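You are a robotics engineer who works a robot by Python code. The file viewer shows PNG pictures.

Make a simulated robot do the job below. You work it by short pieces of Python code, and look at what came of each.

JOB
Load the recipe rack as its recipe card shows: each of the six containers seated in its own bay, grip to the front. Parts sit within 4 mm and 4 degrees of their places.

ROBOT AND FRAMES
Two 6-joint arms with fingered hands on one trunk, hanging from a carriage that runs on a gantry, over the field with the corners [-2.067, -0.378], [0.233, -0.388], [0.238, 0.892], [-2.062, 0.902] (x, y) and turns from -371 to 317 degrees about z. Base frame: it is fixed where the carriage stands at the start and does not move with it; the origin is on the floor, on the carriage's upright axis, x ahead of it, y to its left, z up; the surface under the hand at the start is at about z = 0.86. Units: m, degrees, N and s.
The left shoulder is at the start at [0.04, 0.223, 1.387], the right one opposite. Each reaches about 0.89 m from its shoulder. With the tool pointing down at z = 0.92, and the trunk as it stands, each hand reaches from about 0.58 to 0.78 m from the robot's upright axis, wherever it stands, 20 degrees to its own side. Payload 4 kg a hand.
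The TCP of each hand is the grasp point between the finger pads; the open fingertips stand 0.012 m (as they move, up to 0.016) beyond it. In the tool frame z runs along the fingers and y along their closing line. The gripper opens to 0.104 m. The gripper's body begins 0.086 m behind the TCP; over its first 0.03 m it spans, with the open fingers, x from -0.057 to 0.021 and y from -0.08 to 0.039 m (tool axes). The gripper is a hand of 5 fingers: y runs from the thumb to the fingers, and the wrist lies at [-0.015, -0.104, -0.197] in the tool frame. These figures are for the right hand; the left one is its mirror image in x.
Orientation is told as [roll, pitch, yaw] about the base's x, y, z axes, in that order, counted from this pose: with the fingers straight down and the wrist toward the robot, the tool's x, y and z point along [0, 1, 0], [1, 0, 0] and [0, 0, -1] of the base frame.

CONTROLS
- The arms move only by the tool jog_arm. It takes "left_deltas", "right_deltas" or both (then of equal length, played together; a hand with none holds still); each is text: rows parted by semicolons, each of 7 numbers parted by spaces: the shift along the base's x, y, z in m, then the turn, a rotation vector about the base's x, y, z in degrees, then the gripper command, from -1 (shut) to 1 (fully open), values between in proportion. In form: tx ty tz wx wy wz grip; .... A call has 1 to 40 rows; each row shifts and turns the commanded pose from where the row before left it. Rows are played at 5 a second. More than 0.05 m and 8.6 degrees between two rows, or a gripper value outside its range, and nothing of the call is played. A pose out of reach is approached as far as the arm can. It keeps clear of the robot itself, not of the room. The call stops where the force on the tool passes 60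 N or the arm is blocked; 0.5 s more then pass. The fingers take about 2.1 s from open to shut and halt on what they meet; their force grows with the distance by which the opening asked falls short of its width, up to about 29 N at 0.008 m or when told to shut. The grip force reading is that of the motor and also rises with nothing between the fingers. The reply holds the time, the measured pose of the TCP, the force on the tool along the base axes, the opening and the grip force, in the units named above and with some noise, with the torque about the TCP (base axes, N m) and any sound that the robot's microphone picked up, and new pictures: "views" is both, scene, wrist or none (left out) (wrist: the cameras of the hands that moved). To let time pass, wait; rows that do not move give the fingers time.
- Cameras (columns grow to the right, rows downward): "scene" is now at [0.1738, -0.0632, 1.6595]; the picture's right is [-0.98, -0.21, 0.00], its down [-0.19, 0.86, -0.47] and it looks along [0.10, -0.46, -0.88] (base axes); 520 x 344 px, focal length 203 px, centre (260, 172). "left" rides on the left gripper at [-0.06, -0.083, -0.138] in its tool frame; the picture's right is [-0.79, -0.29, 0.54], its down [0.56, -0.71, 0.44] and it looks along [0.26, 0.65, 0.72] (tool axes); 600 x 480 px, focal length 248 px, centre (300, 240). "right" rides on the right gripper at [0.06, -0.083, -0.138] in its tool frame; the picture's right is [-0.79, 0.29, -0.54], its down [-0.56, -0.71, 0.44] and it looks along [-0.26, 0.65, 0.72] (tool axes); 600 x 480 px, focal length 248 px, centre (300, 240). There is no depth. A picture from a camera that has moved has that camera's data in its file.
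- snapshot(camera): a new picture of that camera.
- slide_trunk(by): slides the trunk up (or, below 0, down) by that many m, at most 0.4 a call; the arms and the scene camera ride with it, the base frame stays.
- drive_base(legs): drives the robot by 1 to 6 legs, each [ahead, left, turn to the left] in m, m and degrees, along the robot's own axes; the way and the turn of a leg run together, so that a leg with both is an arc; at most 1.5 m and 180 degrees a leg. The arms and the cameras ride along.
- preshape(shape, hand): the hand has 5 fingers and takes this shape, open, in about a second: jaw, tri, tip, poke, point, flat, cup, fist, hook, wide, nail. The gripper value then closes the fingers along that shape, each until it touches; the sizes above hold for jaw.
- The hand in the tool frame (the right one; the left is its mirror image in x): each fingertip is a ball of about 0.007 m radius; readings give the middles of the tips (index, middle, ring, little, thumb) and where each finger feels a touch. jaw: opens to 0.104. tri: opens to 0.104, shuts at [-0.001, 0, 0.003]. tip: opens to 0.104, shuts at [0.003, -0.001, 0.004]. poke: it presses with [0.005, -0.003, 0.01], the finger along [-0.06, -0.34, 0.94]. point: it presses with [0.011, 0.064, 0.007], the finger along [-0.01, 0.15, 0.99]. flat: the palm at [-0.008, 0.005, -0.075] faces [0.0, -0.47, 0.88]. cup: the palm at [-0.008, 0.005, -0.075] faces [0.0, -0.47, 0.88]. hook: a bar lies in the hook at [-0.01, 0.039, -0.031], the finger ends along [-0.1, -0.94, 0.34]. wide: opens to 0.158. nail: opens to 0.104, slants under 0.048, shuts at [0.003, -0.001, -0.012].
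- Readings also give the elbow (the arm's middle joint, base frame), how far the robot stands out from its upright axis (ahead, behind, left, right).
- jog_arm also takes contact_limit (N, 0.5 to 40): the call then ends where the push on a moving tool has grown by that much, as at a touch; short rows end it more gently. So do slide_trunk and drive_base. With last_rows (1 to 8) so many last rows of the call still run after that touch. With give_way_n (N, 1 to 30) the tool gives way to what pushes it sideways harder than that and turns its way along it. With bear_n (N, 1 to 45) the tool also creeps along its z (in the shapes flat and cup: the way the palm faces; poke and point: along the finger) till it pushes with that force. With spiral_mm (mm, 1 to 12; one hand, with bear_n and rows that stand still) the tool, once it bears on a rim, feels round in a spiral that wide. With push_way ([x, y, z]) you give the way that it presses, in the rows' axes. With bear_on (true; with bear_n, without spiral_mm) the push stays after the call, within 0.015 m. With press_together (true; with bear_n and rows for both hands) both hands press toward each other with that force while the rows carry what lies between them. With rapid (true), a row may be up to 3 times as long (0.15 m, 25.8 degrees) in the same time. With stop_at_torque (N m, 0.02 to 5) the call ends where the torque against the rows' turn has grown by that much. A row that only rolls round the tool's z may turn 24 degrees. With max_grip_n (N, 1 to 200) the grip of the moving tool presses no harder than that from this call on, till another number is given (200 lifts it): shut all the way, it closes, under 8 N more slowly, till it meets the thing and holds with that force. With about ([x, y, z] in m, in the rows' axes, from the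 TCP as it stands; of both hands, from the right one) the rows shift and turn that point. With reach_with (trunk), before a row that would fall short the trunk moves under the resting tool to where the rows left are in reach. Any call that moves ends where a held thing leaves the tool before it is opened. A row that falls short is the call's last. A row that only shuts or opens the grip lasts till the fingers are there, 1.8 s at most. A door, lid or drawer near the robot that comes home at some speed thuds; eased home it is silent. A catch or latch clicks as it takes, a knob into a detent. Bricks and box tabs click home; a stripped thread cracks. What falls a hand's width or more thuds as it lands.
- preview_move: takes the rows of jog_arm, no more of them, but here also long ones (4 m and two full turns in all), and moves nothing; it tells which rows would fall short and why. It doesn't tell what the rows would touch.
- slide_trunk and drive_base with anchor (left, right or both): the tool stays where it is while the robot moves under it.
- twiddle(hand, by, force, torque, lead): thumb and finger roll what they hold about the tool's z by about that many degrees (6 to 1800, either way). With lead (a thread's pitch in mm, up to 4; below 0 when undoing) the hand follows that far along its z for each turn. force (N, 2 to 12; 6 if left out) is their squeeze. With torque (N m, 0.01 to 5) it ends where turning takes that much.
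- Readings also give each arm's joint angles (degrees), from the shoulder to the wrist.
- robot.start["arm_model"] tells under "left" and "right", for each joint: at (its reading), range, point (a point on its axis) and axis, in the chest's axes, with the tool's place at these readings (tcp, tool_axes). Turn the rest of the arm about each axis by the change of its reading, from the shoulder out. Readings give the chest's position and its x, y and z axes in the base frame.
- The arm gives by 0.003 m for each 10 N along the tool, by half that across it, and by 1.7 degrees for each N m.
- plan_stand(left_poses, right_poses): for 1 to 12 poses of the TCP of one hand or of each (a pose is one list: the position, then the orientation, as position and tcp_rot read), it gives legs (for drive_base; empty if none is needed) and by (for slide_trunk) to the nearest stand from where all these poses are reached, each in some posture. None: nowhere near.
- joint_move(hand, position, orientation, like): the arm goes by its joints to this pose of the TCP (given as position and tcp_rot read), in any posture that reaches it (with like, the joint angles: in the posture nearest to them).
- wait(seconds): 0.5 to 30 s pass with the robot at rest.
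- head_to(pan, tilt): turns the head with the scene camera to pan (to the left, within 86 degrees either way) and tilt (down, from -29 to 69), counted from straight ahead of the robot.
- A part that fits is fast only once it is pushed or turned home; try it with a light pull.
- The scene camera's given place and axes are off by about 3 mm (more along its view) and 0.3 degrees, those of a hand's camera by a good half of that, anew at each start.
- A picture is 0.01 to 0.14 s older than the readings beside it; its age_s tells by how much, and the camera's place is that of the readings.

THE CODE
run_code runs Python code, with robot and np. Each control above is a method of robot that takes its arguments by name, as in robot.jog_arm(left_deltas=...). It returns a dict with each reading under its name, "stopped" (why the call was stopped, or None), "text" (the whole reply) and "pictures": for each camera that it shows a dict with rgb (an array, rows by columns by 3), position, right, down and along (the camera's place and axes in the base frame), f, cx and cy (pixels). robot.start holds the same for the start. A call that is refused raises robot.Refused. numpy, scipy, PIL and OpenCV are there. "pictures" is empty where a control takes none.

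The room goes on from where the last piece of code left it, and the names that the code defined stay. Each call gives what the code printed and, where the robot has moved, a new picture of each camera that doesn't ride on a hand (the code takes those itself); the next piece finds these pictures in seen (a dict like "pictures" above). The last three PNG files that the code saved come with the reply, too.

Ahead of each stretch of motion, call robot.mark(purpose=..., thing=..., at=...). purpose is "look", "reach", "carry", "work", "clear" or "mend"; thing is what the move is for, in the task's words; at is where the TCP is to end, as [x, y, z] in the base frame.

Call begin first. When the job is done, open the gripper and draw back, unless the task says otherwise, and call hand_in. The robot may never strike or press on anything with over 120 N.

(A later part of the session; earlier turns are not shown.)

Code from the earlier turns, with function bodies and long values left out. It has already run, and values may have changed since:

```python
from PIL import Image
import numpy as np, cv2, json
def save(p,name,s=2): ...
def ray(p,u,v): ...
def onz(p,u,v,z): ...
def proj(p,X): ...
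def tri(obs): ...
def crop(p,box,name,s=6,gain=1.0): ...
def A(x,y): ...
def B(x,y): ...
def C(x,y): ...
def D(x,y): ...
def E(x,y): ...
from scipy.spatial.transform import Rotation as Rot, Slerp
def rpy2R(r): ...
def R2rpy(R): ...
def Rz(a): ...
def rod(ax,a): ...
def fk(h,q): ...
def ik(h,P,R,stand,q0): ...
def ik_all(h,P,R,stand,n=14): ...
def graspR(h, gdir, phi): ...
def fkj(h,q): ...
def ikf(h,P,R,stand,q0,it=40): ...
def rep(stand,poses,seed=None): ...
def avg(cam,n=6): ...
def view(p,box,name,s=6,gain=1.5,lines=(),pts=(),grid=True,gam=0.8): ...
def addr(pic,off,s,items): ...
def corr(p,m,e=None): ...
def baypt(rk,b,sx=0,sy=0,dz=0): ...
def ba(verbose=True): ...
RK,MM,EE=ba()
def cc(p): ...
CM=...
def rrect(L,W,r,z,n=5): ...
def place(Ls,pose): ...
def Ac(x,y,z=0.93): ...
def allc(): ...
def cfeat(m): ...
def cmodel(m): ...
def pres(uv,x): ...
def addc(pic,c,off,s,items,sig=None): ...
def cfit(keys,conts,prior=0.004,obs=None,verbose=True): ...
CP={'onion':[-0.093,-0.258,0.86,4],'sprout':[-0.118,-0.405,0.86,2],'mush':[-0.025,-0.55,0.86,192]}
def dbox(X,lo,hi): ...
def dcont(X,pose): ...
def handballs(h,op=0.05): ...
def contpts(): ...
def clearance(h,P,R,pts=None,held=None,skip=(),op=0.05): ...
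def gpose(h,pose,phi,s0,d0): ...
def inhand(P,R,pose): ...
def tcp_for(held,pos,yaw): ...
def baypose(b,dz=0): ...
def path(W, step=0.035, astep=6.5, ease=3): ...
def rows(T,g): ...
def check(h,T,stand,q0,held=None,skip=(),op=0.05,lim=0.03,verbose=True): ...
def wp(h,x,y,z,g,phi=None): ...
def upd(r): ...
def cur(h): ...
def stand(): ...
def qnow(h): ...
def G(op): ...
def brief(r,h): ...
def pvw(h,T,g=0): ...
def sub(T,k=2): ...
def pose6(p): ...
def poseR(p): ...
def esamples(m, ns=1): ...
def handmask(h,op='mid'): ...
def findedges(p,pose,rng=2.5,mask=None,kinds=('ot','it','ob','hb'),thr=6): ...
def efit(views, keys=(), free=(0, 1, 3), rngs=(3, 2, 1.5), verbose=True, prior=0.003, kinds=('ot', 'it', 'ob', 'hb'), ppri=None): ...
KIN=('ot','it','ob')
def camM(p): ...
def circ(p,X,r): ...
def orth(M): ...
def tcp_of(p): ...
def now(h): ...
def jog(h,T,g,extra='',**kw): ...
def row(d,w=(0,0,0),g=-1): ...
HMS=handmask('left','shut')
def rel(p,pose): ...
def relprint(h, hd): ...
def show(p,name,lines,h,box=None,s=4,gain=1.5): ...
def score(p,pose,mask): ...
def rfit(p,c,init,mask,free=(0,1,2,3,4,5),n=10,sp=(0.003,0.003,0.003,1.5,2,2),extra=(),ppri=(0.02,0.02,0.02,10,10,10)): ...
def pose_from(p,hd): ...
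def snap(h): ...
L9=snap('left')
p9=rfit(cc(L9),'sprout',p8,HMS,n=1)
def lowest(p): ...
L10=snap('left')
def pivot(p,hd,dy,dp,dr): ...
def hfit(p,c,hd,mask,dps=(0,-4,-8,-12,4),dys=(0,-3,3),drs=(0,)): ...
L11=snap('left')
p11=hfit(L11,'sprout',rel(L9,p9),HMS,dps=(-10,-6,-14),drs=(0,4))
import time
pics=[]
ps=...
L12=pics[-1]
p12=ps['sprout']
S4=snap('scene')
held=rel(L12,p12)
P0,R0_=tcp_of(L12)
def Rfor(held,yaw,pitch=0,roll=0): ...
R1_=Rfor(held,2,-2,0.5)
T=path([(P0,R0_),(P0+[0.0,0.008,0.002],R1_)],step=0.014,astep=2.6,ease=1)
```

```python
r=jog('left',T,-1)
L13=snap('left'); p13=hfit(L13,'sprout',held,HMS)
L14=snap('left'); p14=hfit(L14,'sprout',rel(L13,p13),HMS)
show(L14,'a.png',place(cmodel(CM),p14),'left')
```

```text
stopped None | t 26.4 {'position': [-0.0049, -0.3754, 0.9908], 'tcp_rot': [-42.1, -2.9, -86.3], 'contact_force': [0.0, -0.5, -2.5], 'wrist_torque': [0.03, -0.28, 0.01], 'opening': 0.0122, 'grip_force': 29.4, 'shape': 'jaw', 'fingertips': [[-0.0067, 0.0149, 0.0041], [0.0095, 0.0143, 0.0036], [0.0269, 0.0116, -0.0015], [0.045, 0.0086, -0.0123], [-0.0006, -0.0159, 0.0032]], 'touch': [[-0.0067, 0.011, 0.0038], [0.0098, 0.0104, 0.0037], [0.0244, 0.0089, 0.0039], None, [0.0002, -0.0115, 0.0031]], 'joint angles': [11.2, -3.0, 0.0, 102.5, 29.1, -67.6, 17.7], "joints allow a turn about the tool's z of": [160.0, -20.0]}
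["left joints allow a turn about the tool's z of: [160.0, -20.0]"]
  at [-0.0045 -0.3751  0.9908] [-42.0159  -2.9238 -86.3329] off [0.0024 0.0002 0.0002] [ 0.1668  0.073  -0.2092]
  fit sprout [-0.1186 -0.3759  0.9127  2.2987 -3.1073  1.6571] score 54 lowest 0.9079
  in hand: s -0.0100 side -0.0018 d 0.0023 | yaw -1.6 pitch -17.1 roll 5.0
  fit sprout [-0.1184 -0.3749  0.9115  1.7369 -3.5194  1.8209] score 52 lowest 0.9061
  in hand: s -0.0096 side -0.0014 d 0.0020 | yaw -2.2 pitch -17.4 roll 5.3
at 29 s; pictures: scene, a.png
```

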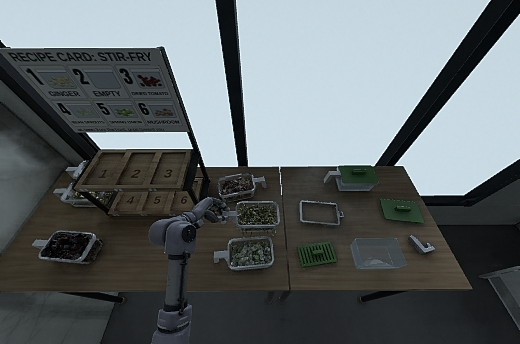

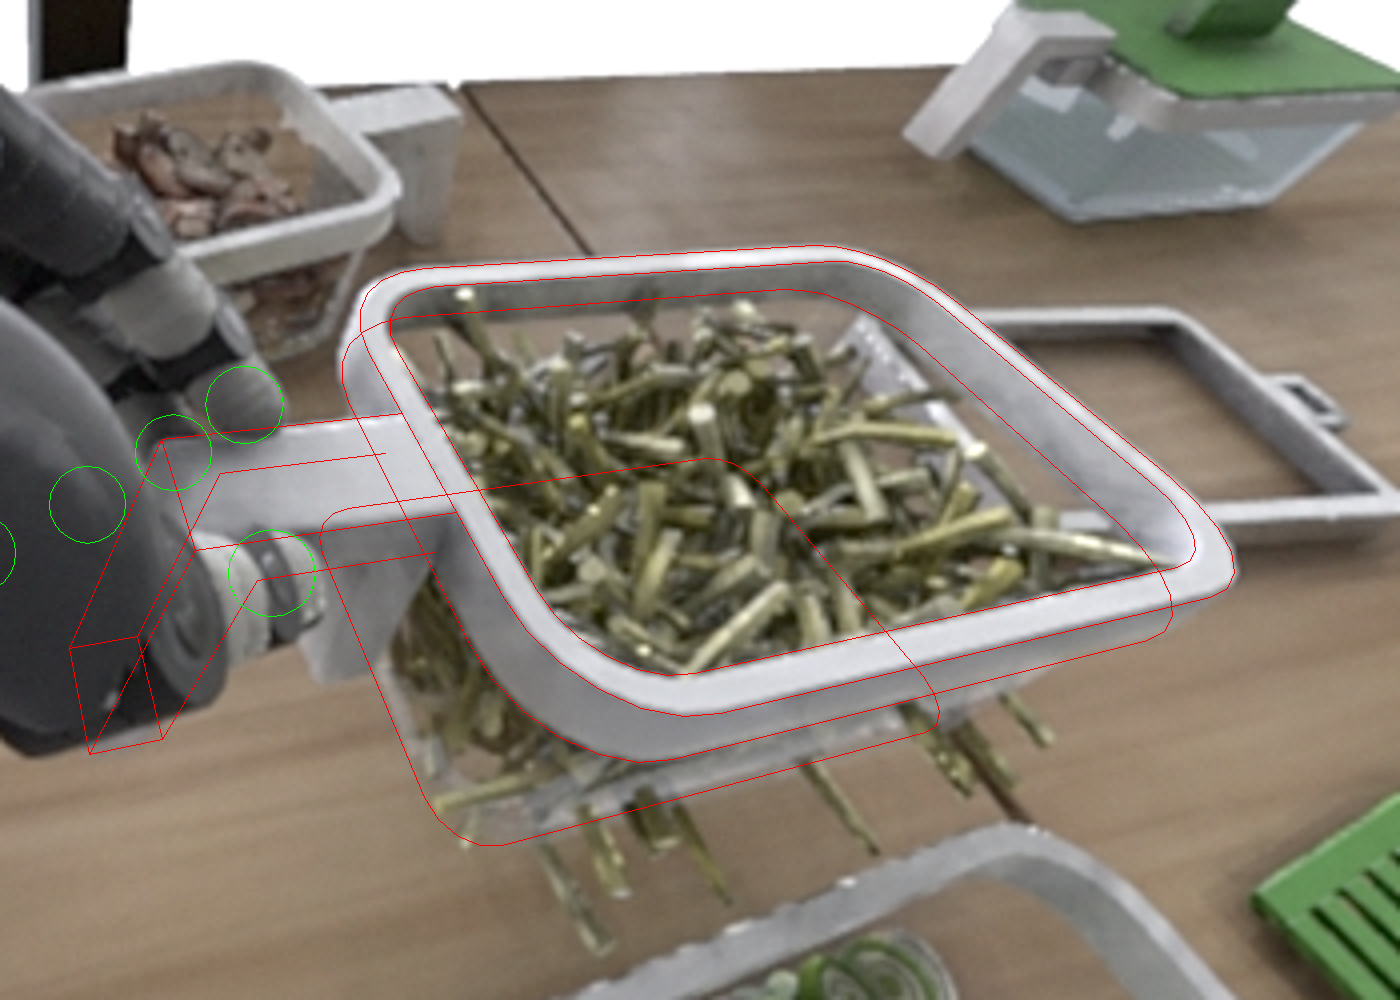

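```python
L15=snap('left'); p15=hfit(L15,'sprout',rel(L14,p14),HMS)
held=rel(L15,p15); P0,R0_=tcp_of(L15)
def hw_(x,y,z,yaw,pitch=-3.5,roll=0.5): return (np.array([x,y,z]),Rfor(held,yaw,pitch,roll))
def over(b,dz,pitch=-3.5,dy=0,roll=0):
    bp=baypose(b,dz); R=Rfor(held,bp[3],pitch,roll); return (np.array(bp[:3])+[0,dy,0]-R@held[0],R)
W=[(P0,R0_),hw_(0.0,-0.365,1.028,2),hw_(0.035,-0.32,1.038,5),hw_(0.14,-0.258,1.038,16),hw_(0.32,-0.255,1.03,50),hw_(0.412,-0.295,1.018,80),over(4,0.032,dy=0.012)]
T=path(W,step=0.027,astep=4.8,ease=4); print(T[-1][0])
Q=check('left',T,stand(),qnow('left'),held,skip=('sprout',),op=0.022,lim=0.035); pvw('left',T,-1)
```

```text
fit sprout [-0.1185 -0.3735  0.912   0.4734 -3.2237  0.7479] score 53 lowest 0.9076
  in hand: s -0.0099 side -0.0016 d 0.0019 | yaw -3.5 pitch -17.1 roll 4.5
[ 0.4336 -0.3814  1.012 ]
n 30 margin 13 err 0.0001 qmin [-37.  -4.   0.  85. -21. -74.  18.] qmax [ 11.  62.   0. 131.  32. -34. 136.] maxstep 13.0 
    {('hand', 'postR'): (0.019, 0), ('cont', 'onion'): (0.016, 3), ('hand', 'upboard'): (0.026, 3), ('cont', 'postR'): (0.019, 15), ('cont', 'lowboard'): (0.017, 29), ('cont', 'postL'): (0.02, 30), ('cont', 'postLb'): (0.033, 30)}
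  PV: every row is in reach
at 35 s; pictures: scene
```

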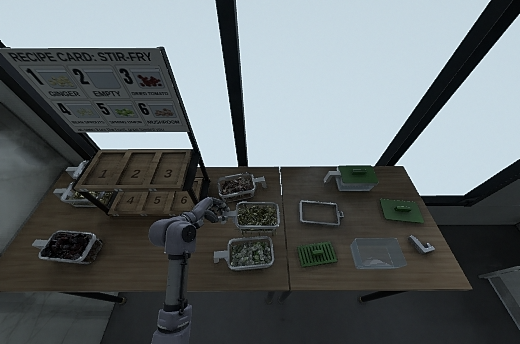

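```python
W=[(P0,R0_),hw_(0.0,-0.365,1.03,2),hw_(0.035,-0.315,1.042,5),hw_(0.14,-0.248,1.042,15),hw_(0.32,-0.252,1.033,49),hw_(0.41,-0.295,1.022,80),over(4,0.035,dy=0.014)]
T=path(W,step=0.027,astep=4.8,ease=4)
Q=check('left',T,stand(),qnow('left'),held,skip=('sprout',),op=0.022,lim=0.035)
t=robot.preview_move(left_deltas=rows(T,-1))['text']
if 'every row' in t:
    r=jog('left',T,-1)
    L16=snap('left'); S5=snap('scene'); p16=hfit(L16,'sprout',held,HMS)
    def bayl(bs=(4,5,6)):
        Ls=[]
        for b in bs:
            for dz in (0,-0.01): Ls.append((np.array([baypt(RK,b,*c,dz) for c in [(1,1),(1,-1),(-1,-1),(-1,1),(1,1)]]),(0,128,255) if dz else (0,255,255)))
        return Ls
    show(L16,'a.png',place(cmodel(CM),p16)+bayl(),'left',box=(200,100,600,480),s=3,gain=2)
    view(cc(S5),(60,140,220,260),'b.png',8,1.6,place(cmodel(CM),p16)+bayl())
else: print(t)
```

```text
n 30 margin 11 err 0.0001 qmin [-44.  -4.   0.  86. -21. -75.  18.] qmax [ 12.  73.   0. 133.  33. -31. 153.] maxstep 16.0 
    {('hand', 'postR'): (0.019, 0), ('cont', 'onion'): (0.017, 3), ('hand', 'upboard'): (0.025, 3), ('cont', 'postR'): (0.029, 16), ('cont', 'lowboard'): (0.02, 30), ('cont', 'postL'): (0.02, 30), ('cont', 'postLb'): (0.034, 30)}
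stopped stopped in row 29 (left hand): the held thing left the tool; the commanded pose is now the measured one | t 46.3 {'position': [0.4247, -0.3437, 1.0158], 'tcp_rot': [-41.6, -2.6, -0.7], 'contact_force': [-0.3, -0.5, -0.5], 'wrist_torque': [0.05, -0.01, -0.02], 'opening': 0.0001, 'grip_force': 7.9, 'shape': 'jaw', 'fingertips': [[-0.0058, 0.0047, 0.0038], [0.01, 0.0061, 0.0038], [0.0257, 0.0075, 0.0002], [0.0436, 0.0053, -0.0117], [0.0012, -0.0056, 0.0026]], 'joint angles': [2.0, 31.1, 0.0, 95.5, -15.2, -64.7, 114.6], "joints allow a turn about the tool's z of": [60.0, -80.0]}
["left joints allow a turn about the tool's z of: [60.0, -80.0]", 'stopped in row 29 (left hand): the held thing left the tool; the commanded pose is now the measured one']
  at [ 0.4241 -0.344   1.0166] [-41.591   -2.8479  -0.7377] off [-0.0095  0.0354  0.0016] [ 0.1988  0.8453 -3.7387]
  fit sprout [  0.4198  -0.4156   0.9202  95.641  -26.0335  -5.7982] score 21 lowest 0.8863
  in hand: s -0.0218 side -0.0170 d 0.0202 | yaw 5.8 pitch -39.8 roll -4.1
at 48 s; pictures: scene, a.png, b.png
```

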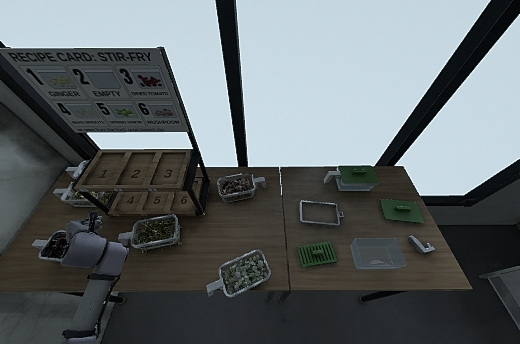

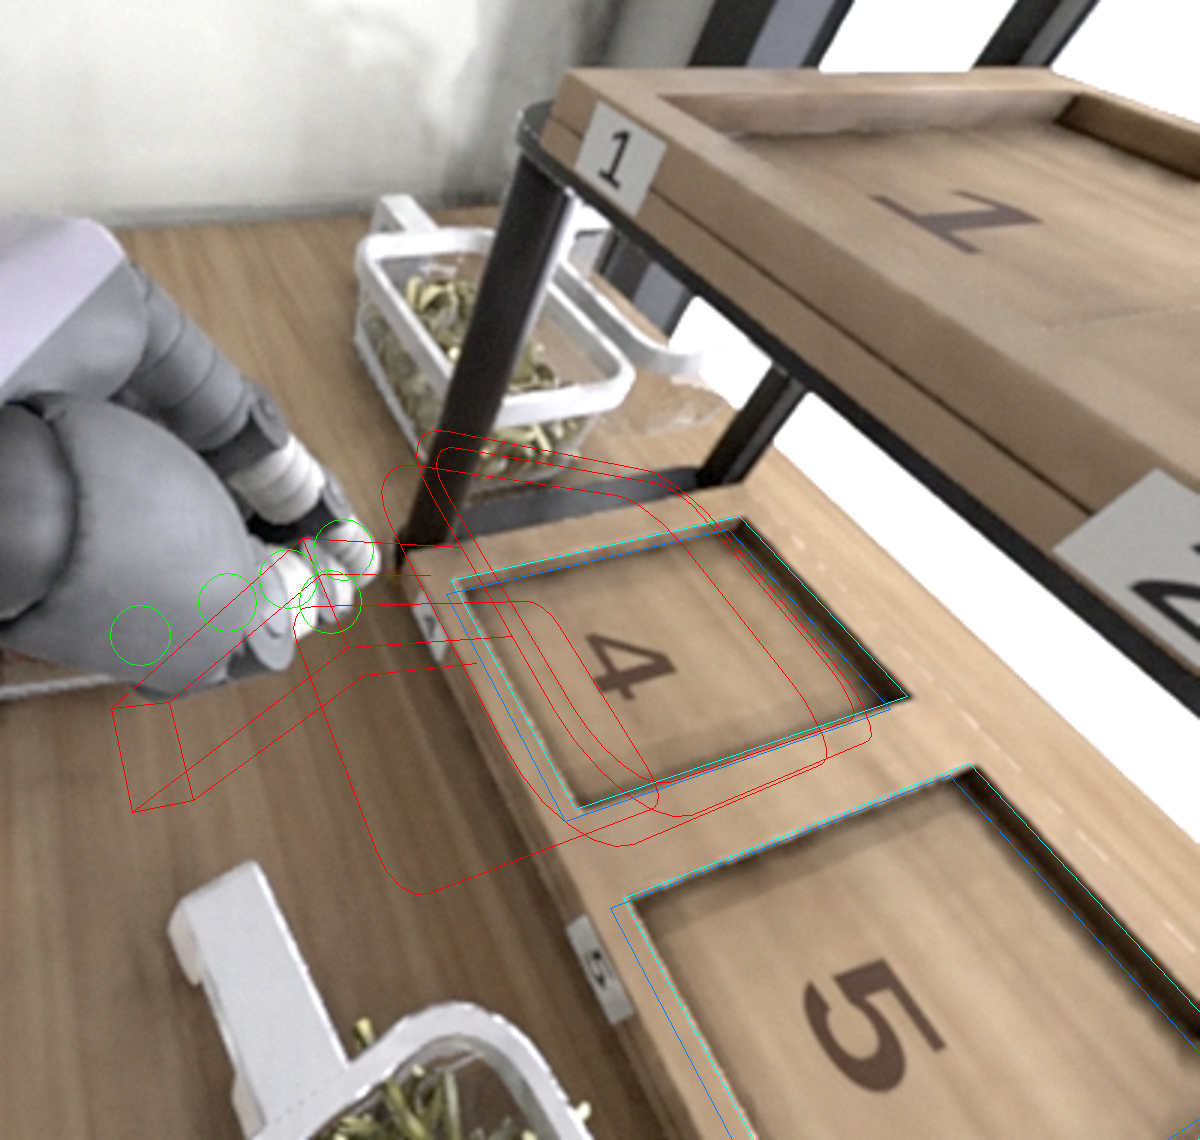

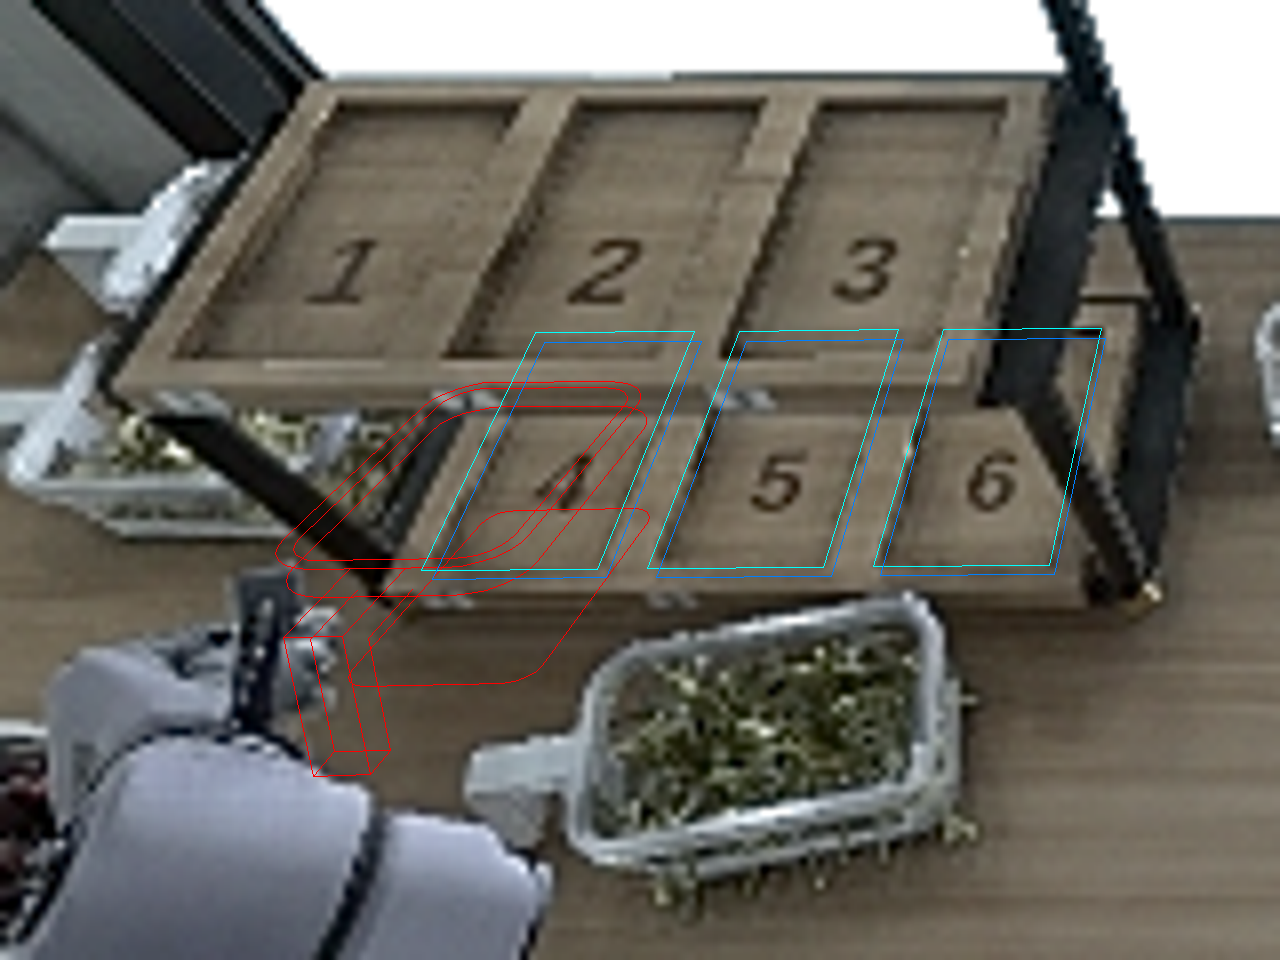

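```python
S6=avg('scene'); R6=avg('right'); L17=avg('left')
print(r['text'])
view(cc(S6),(100,190,320,344),'a.png',7,1.6)
view(cc(R6),(0,0,260,360),'b.png',4,1.8)
view(cc(L17),(0,0,600,480),'c.png',2,1.6)
```

```text
t: 46.3
left_position: [0.4247, -0.3437, 1.0158]
left_tcp_rot: [-41.6, -2.6, -0.7]
left_contact_force: [-0.3, -0.5, -0.5]
left_wrist_torque: [0.05, -0.01, -0.02]
left_opening: 0.0001
left_grip_force: 7.9
left_shape: jaw
left_fingertips: [[-0.0058, 0.0047, 0.0038], [0.01, 0.0061, 0.0038], [0.0257, 0.0075, 0.0002], [0.0436, 0.0053, -0.0117], [0.0012, -0.0056, 0.0026]]
left_joint angles: [2.0, 31.1, 0.0, 95.5, -15.2, -64.7, 114.6]
left_elbow: [0.2781, 0.1079, 1.0937]
right_position: [-0.553, -0.1216, 1.4711]
right_tcp_rot: [0.0, 0.1, -90.6]
right_contact_force: [0.0, 0.2, -0.1]
right_wrist_torque: [0.05, 0.03, 0.02]
right_opening: 0.1032
right_grip_force: 0.1
right_shape: jaw
right_fingertips: [[0.0112, 0.0584, 0.0033], [-0.0096, 0.0594, 0.0038], [-0.0305, 0.0588, 0.0], [-0.0552, 0.055, -0.0177], [-0.0001, -0.059, 0.0018]]
right_joint angles: [50.1, 108.9, 0.0, 128.2, 112.9, -89.0, 35.8]
right_elbow: [-0.67, 0.2275, 1.4841]
left joints allow a turn about the tool's z of: [60.0, -80.0]
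trunk travel left (down, up): [-0.56, 0.24]
robot x, y, heading: [-0.1232, 0.1941, -90.4]
stands out: [0.549, 0.1, 0.601, 0.628]
chest position: [-0.1247, 0.1901, 1.3868]
chest axes: [[-0.0103, -0.9999, 0.0006], [0.9999, -0.0103, -0.0003], [0.0003, 0.0006, 1.0]]
head pan, tilt: [0.0, 52.0]
stopped in row 29 (left hand): the held thing left the tool; the commanded pose is now the measured one
at 62 s; pictures: a.png, b.png, c.png
```

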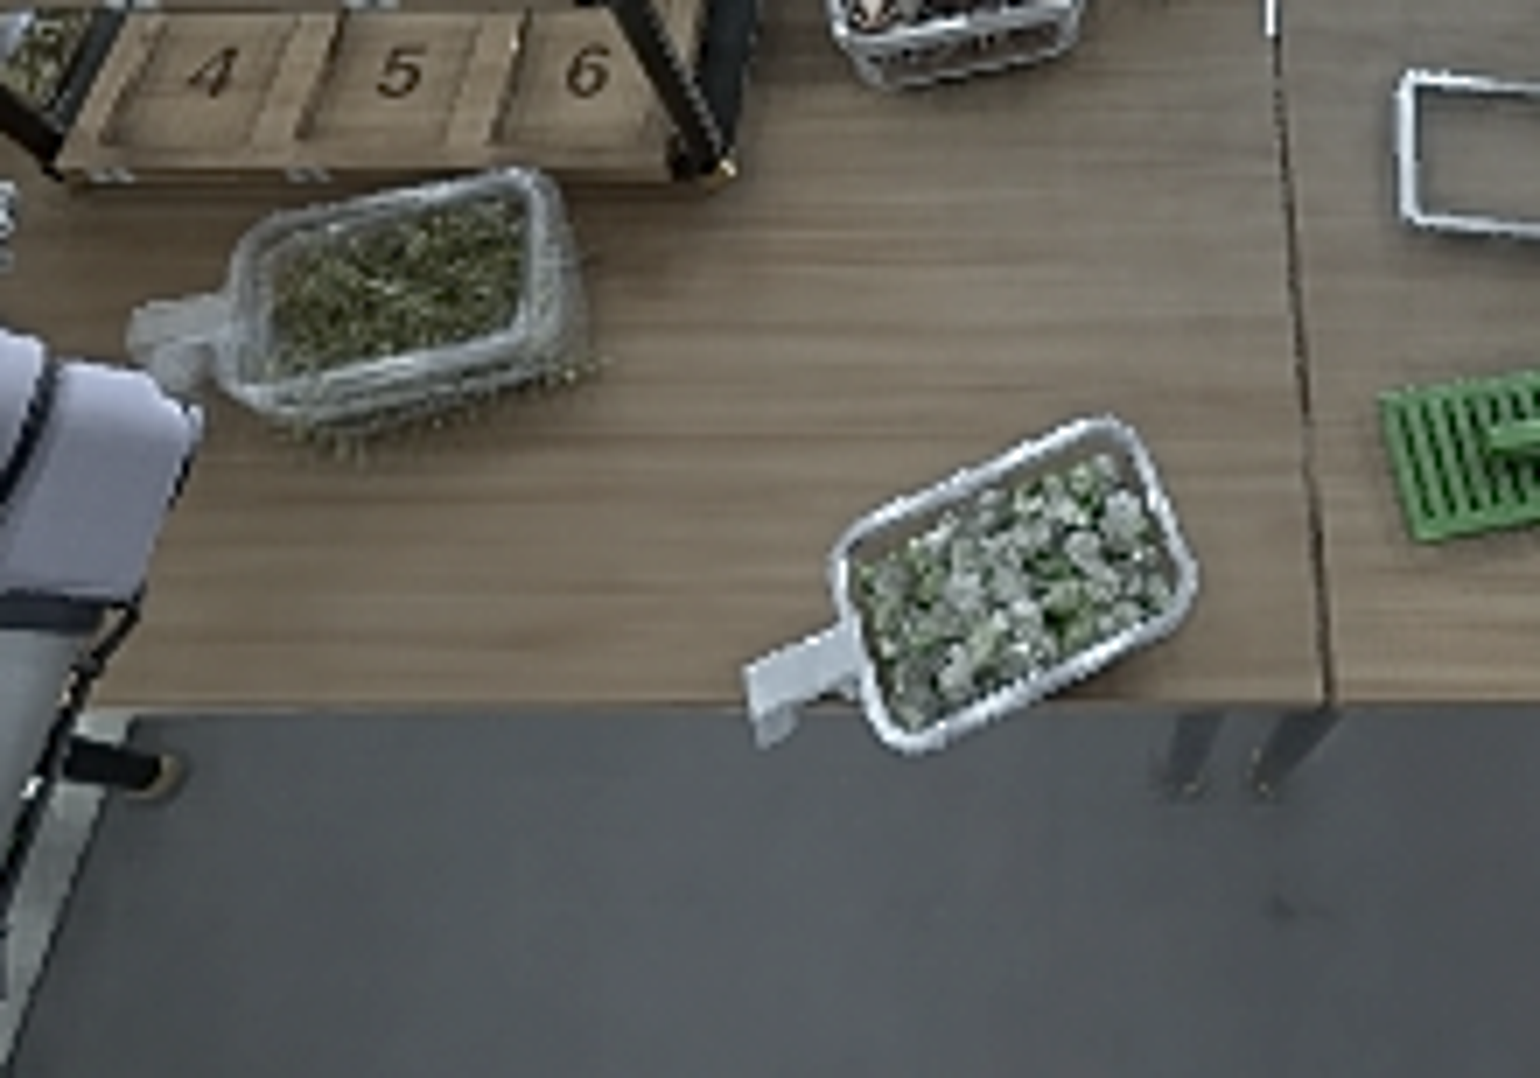

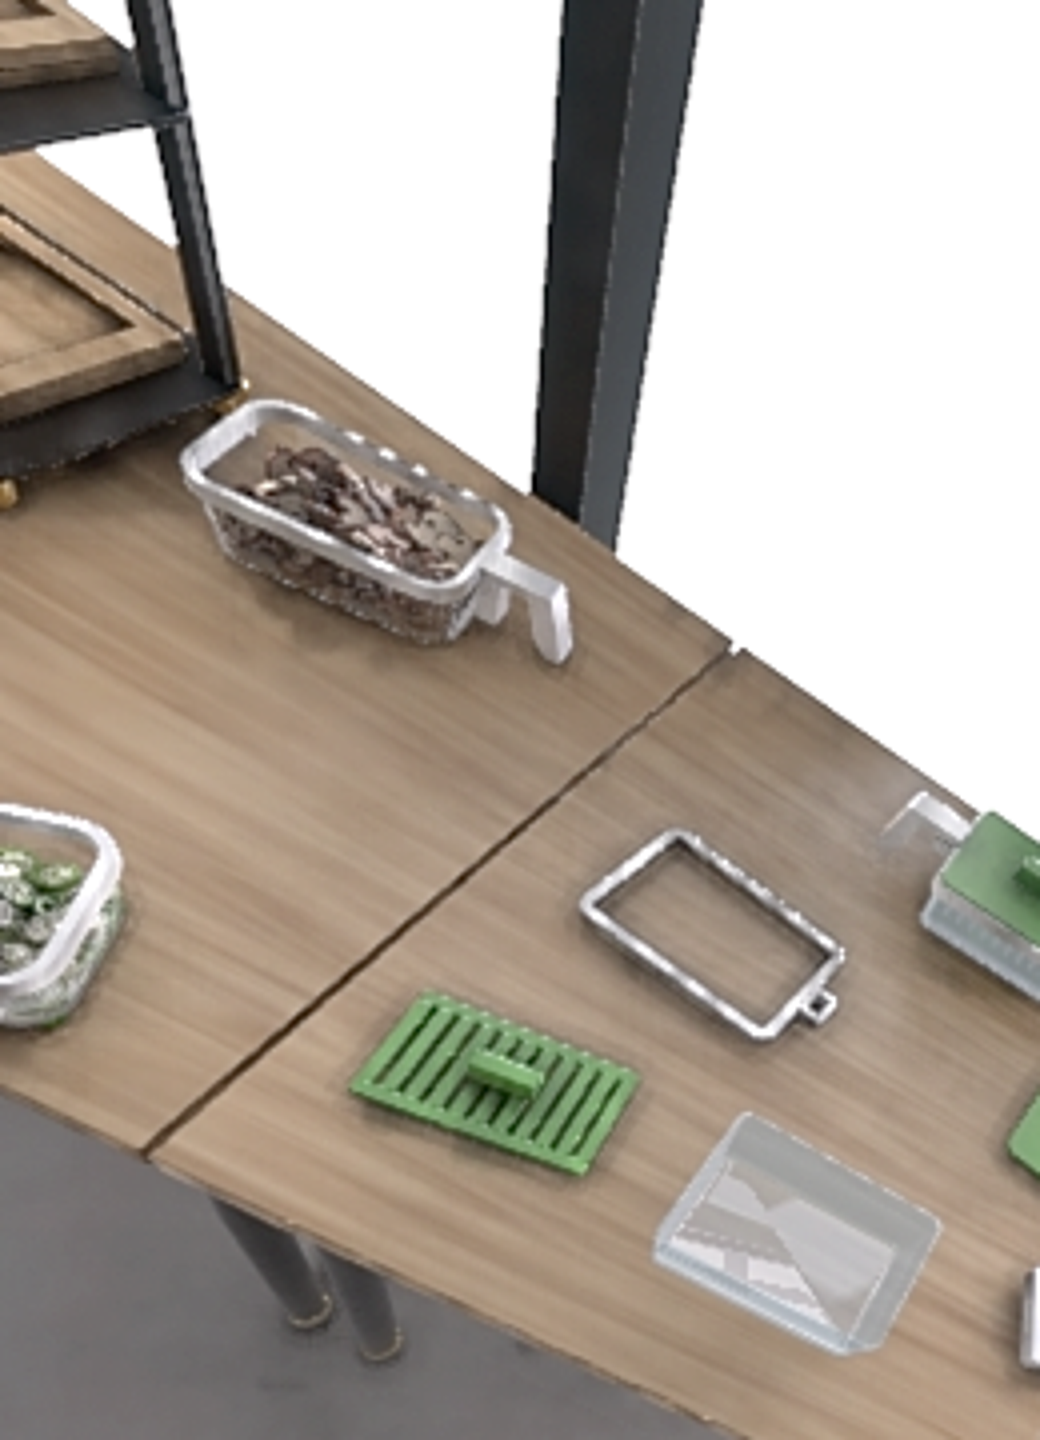

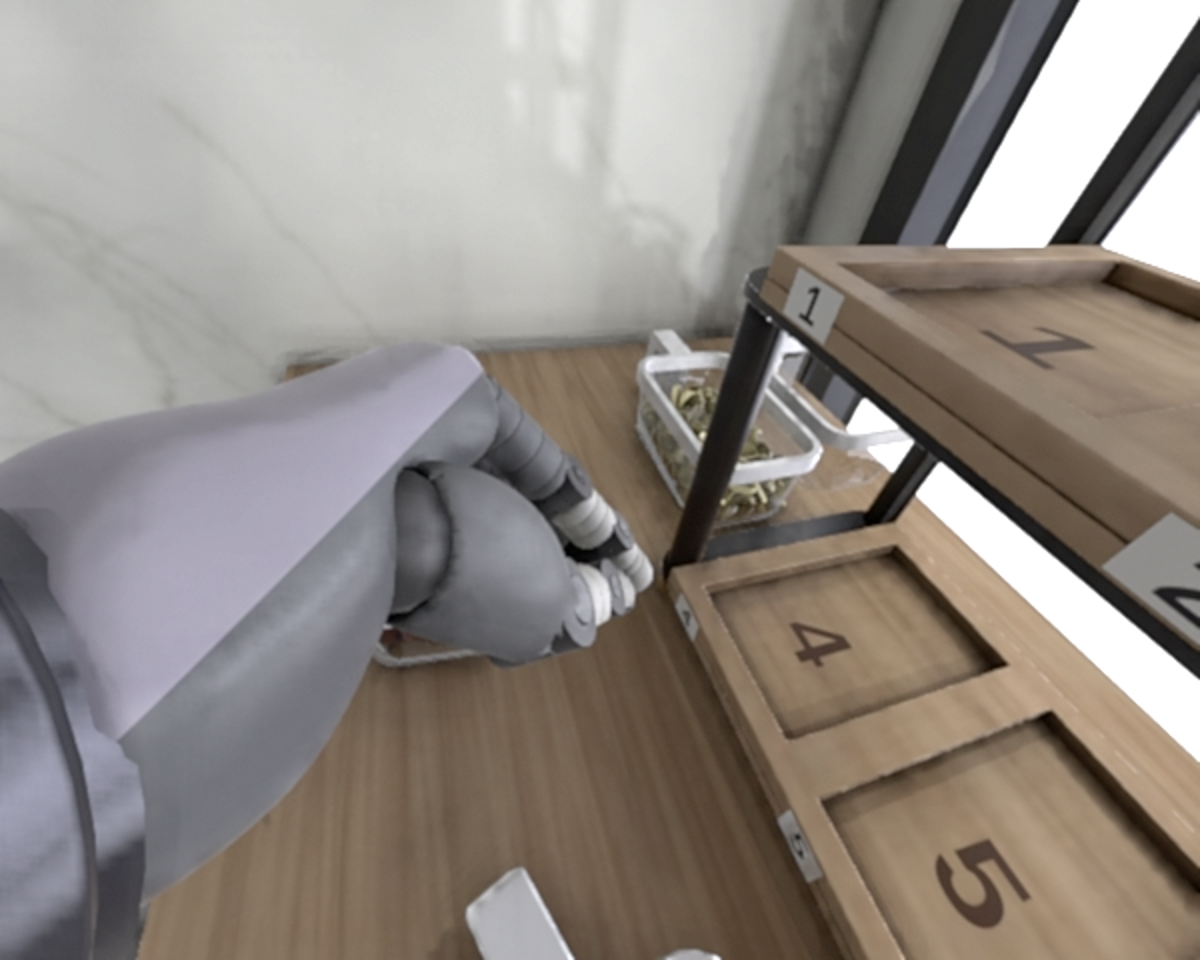

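```python
ims=[];SS=[]
for i in range(4):
    rr=robot.snapshot(camera='scene'); p=rr['pictures']['scene']; p['cam']='scene'; SS.append(p)
    a=(255*np.clip(p['rgb']/255*1.6,0,1)**0.8).astype(np.uint8)
    ims.append(np.array(Image.fromarray(a).crop((100,195,210,275)).resize((770,560),Image.BICUBIC)))
Image.fromarray(np.vstack([np.hstack(ims[:2]),np.hstack(ims[2:])])).save('a.png')
L18=snap('left'); view(cc(L18),(150,330,450,480),'b.png',4,1.6)
```

```text
at 70 s; pictures: a.png, b.png
```

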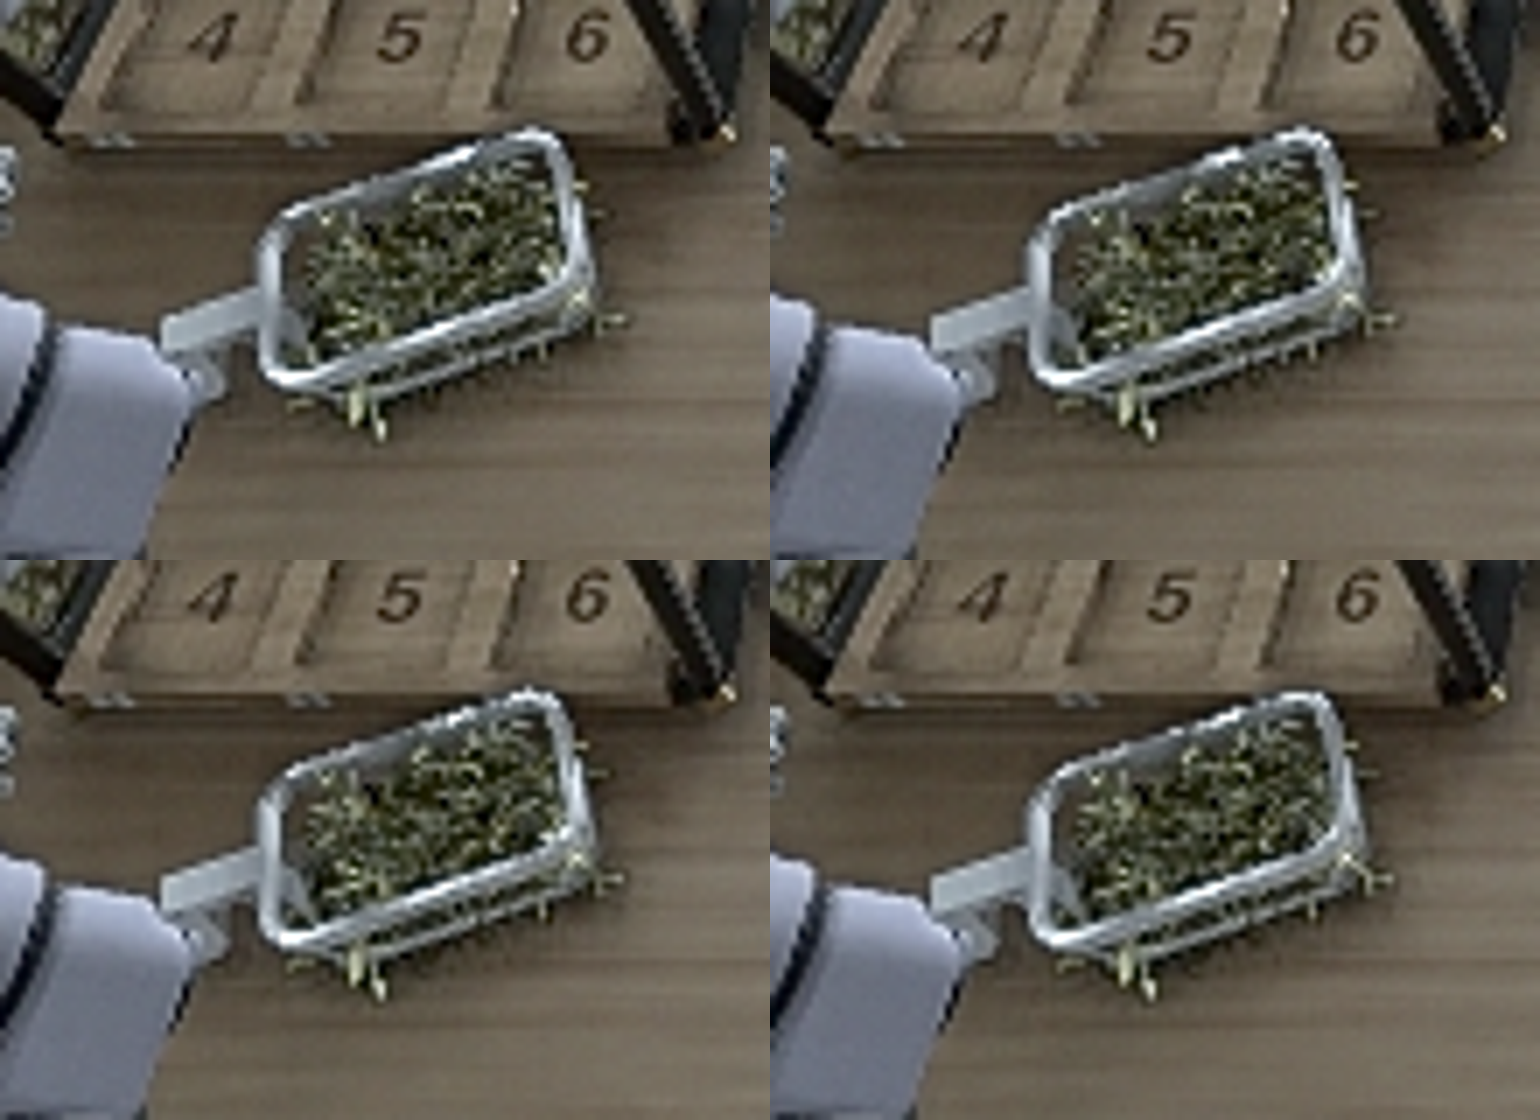

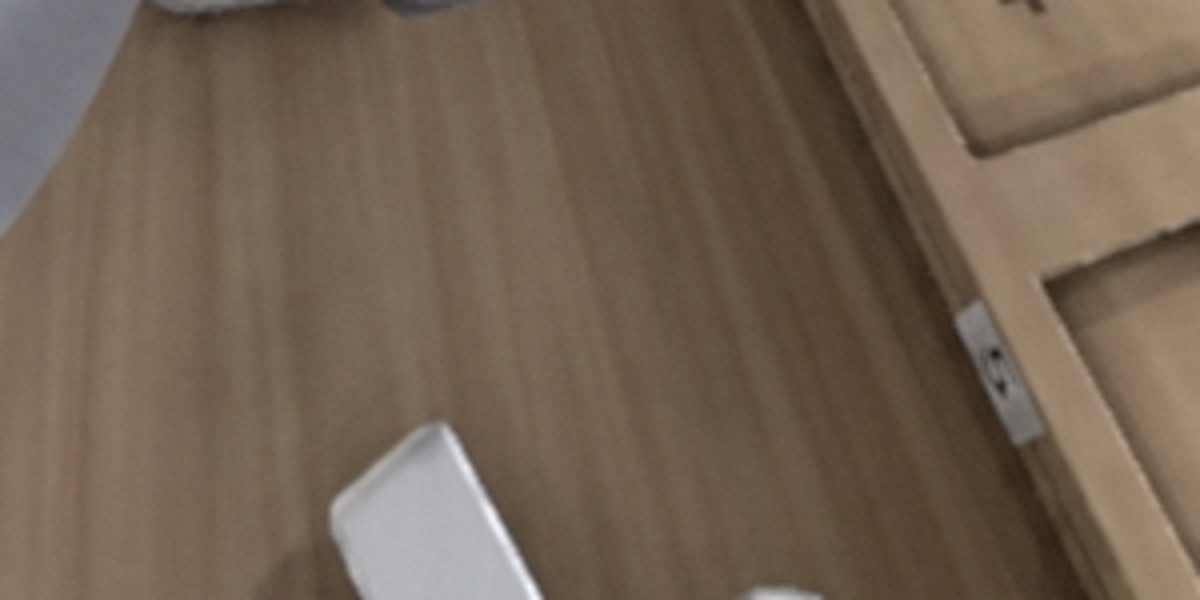

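```python
S7=avg('scene'); S7c=cc(S7); L18=avg('left'); L18c=cc(L18)
o=lambda x,y:onz(S7c,100+x/7,195+y/7,0.934)
a,b,c,d=o(262,240),o(540,130),o(585,280),o(285,390); print(a,b,c,d,o(165,335))
ctr=(a+b+c+d)/4; hd_=o(165,335)-ctr; yaw=np.degrees(np.arctan2(hd_[1],hd_[0]))
psn=rfit(S7c,'sprout',[ctr[0],ctr[1],0.86,yaw],None,free=(0,1,3),n=8,sp=(0.005,0.005,0,3,0,0)); CP['sprout']=list(psn[:4])
ps6=rfit(S7c,'sprout',psn,None,n=6,extra=[(L18c,'sprout',HMS)])
o=lambda x,y:onz(S7c,100+x/7,190+y/7,0.934)
ctr=(o(835,555)+o(1120,415)+o(1200,590)+o(905,755))/4; hd_=o(748,690)-ctr
pon=rfit(S7c,'onion',[ctr[0],ctr[1],0.86,np.degrees(np.arctan2(hd_[1],hd_[0]))],None,free=(0,1,3),n=6,sp=(0.003,0.003,0,2,0,0),extra=[(cc(R6),'onion',handmask('right'))]); CP['onion']=list(pon[:4])
view(S7c,(100,170,320,310),'a.png',7,1.6,allc()+bayl())
view(L18c,(200,120,600,480),'b.png',4,1.7,allc()+bayl((1,2,4,5)))
```

```text
[ 0.3327 -0.3439  0.934 ] [ 0.1981 -0.4072  0.934 ] [ 0.1535 -0.3198  0.934 ] [ 0.2928 -0.2647  0.934 ] [ 0.3646 -0.2932  0.934 ]
  fit sprout [ 0.2466 -0.3373  0.86   20.5809  0.      0.    ] score 71
  fit sprout [ 0.2425 -0.3352  0.8639 19.9957  1.5136  1.1253] score 82
  fit onion [-0.0763 -0.1918  0.86   22.5624  0.      0.    ] score 73
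at 80 s; pictures: a.png, b.png
```

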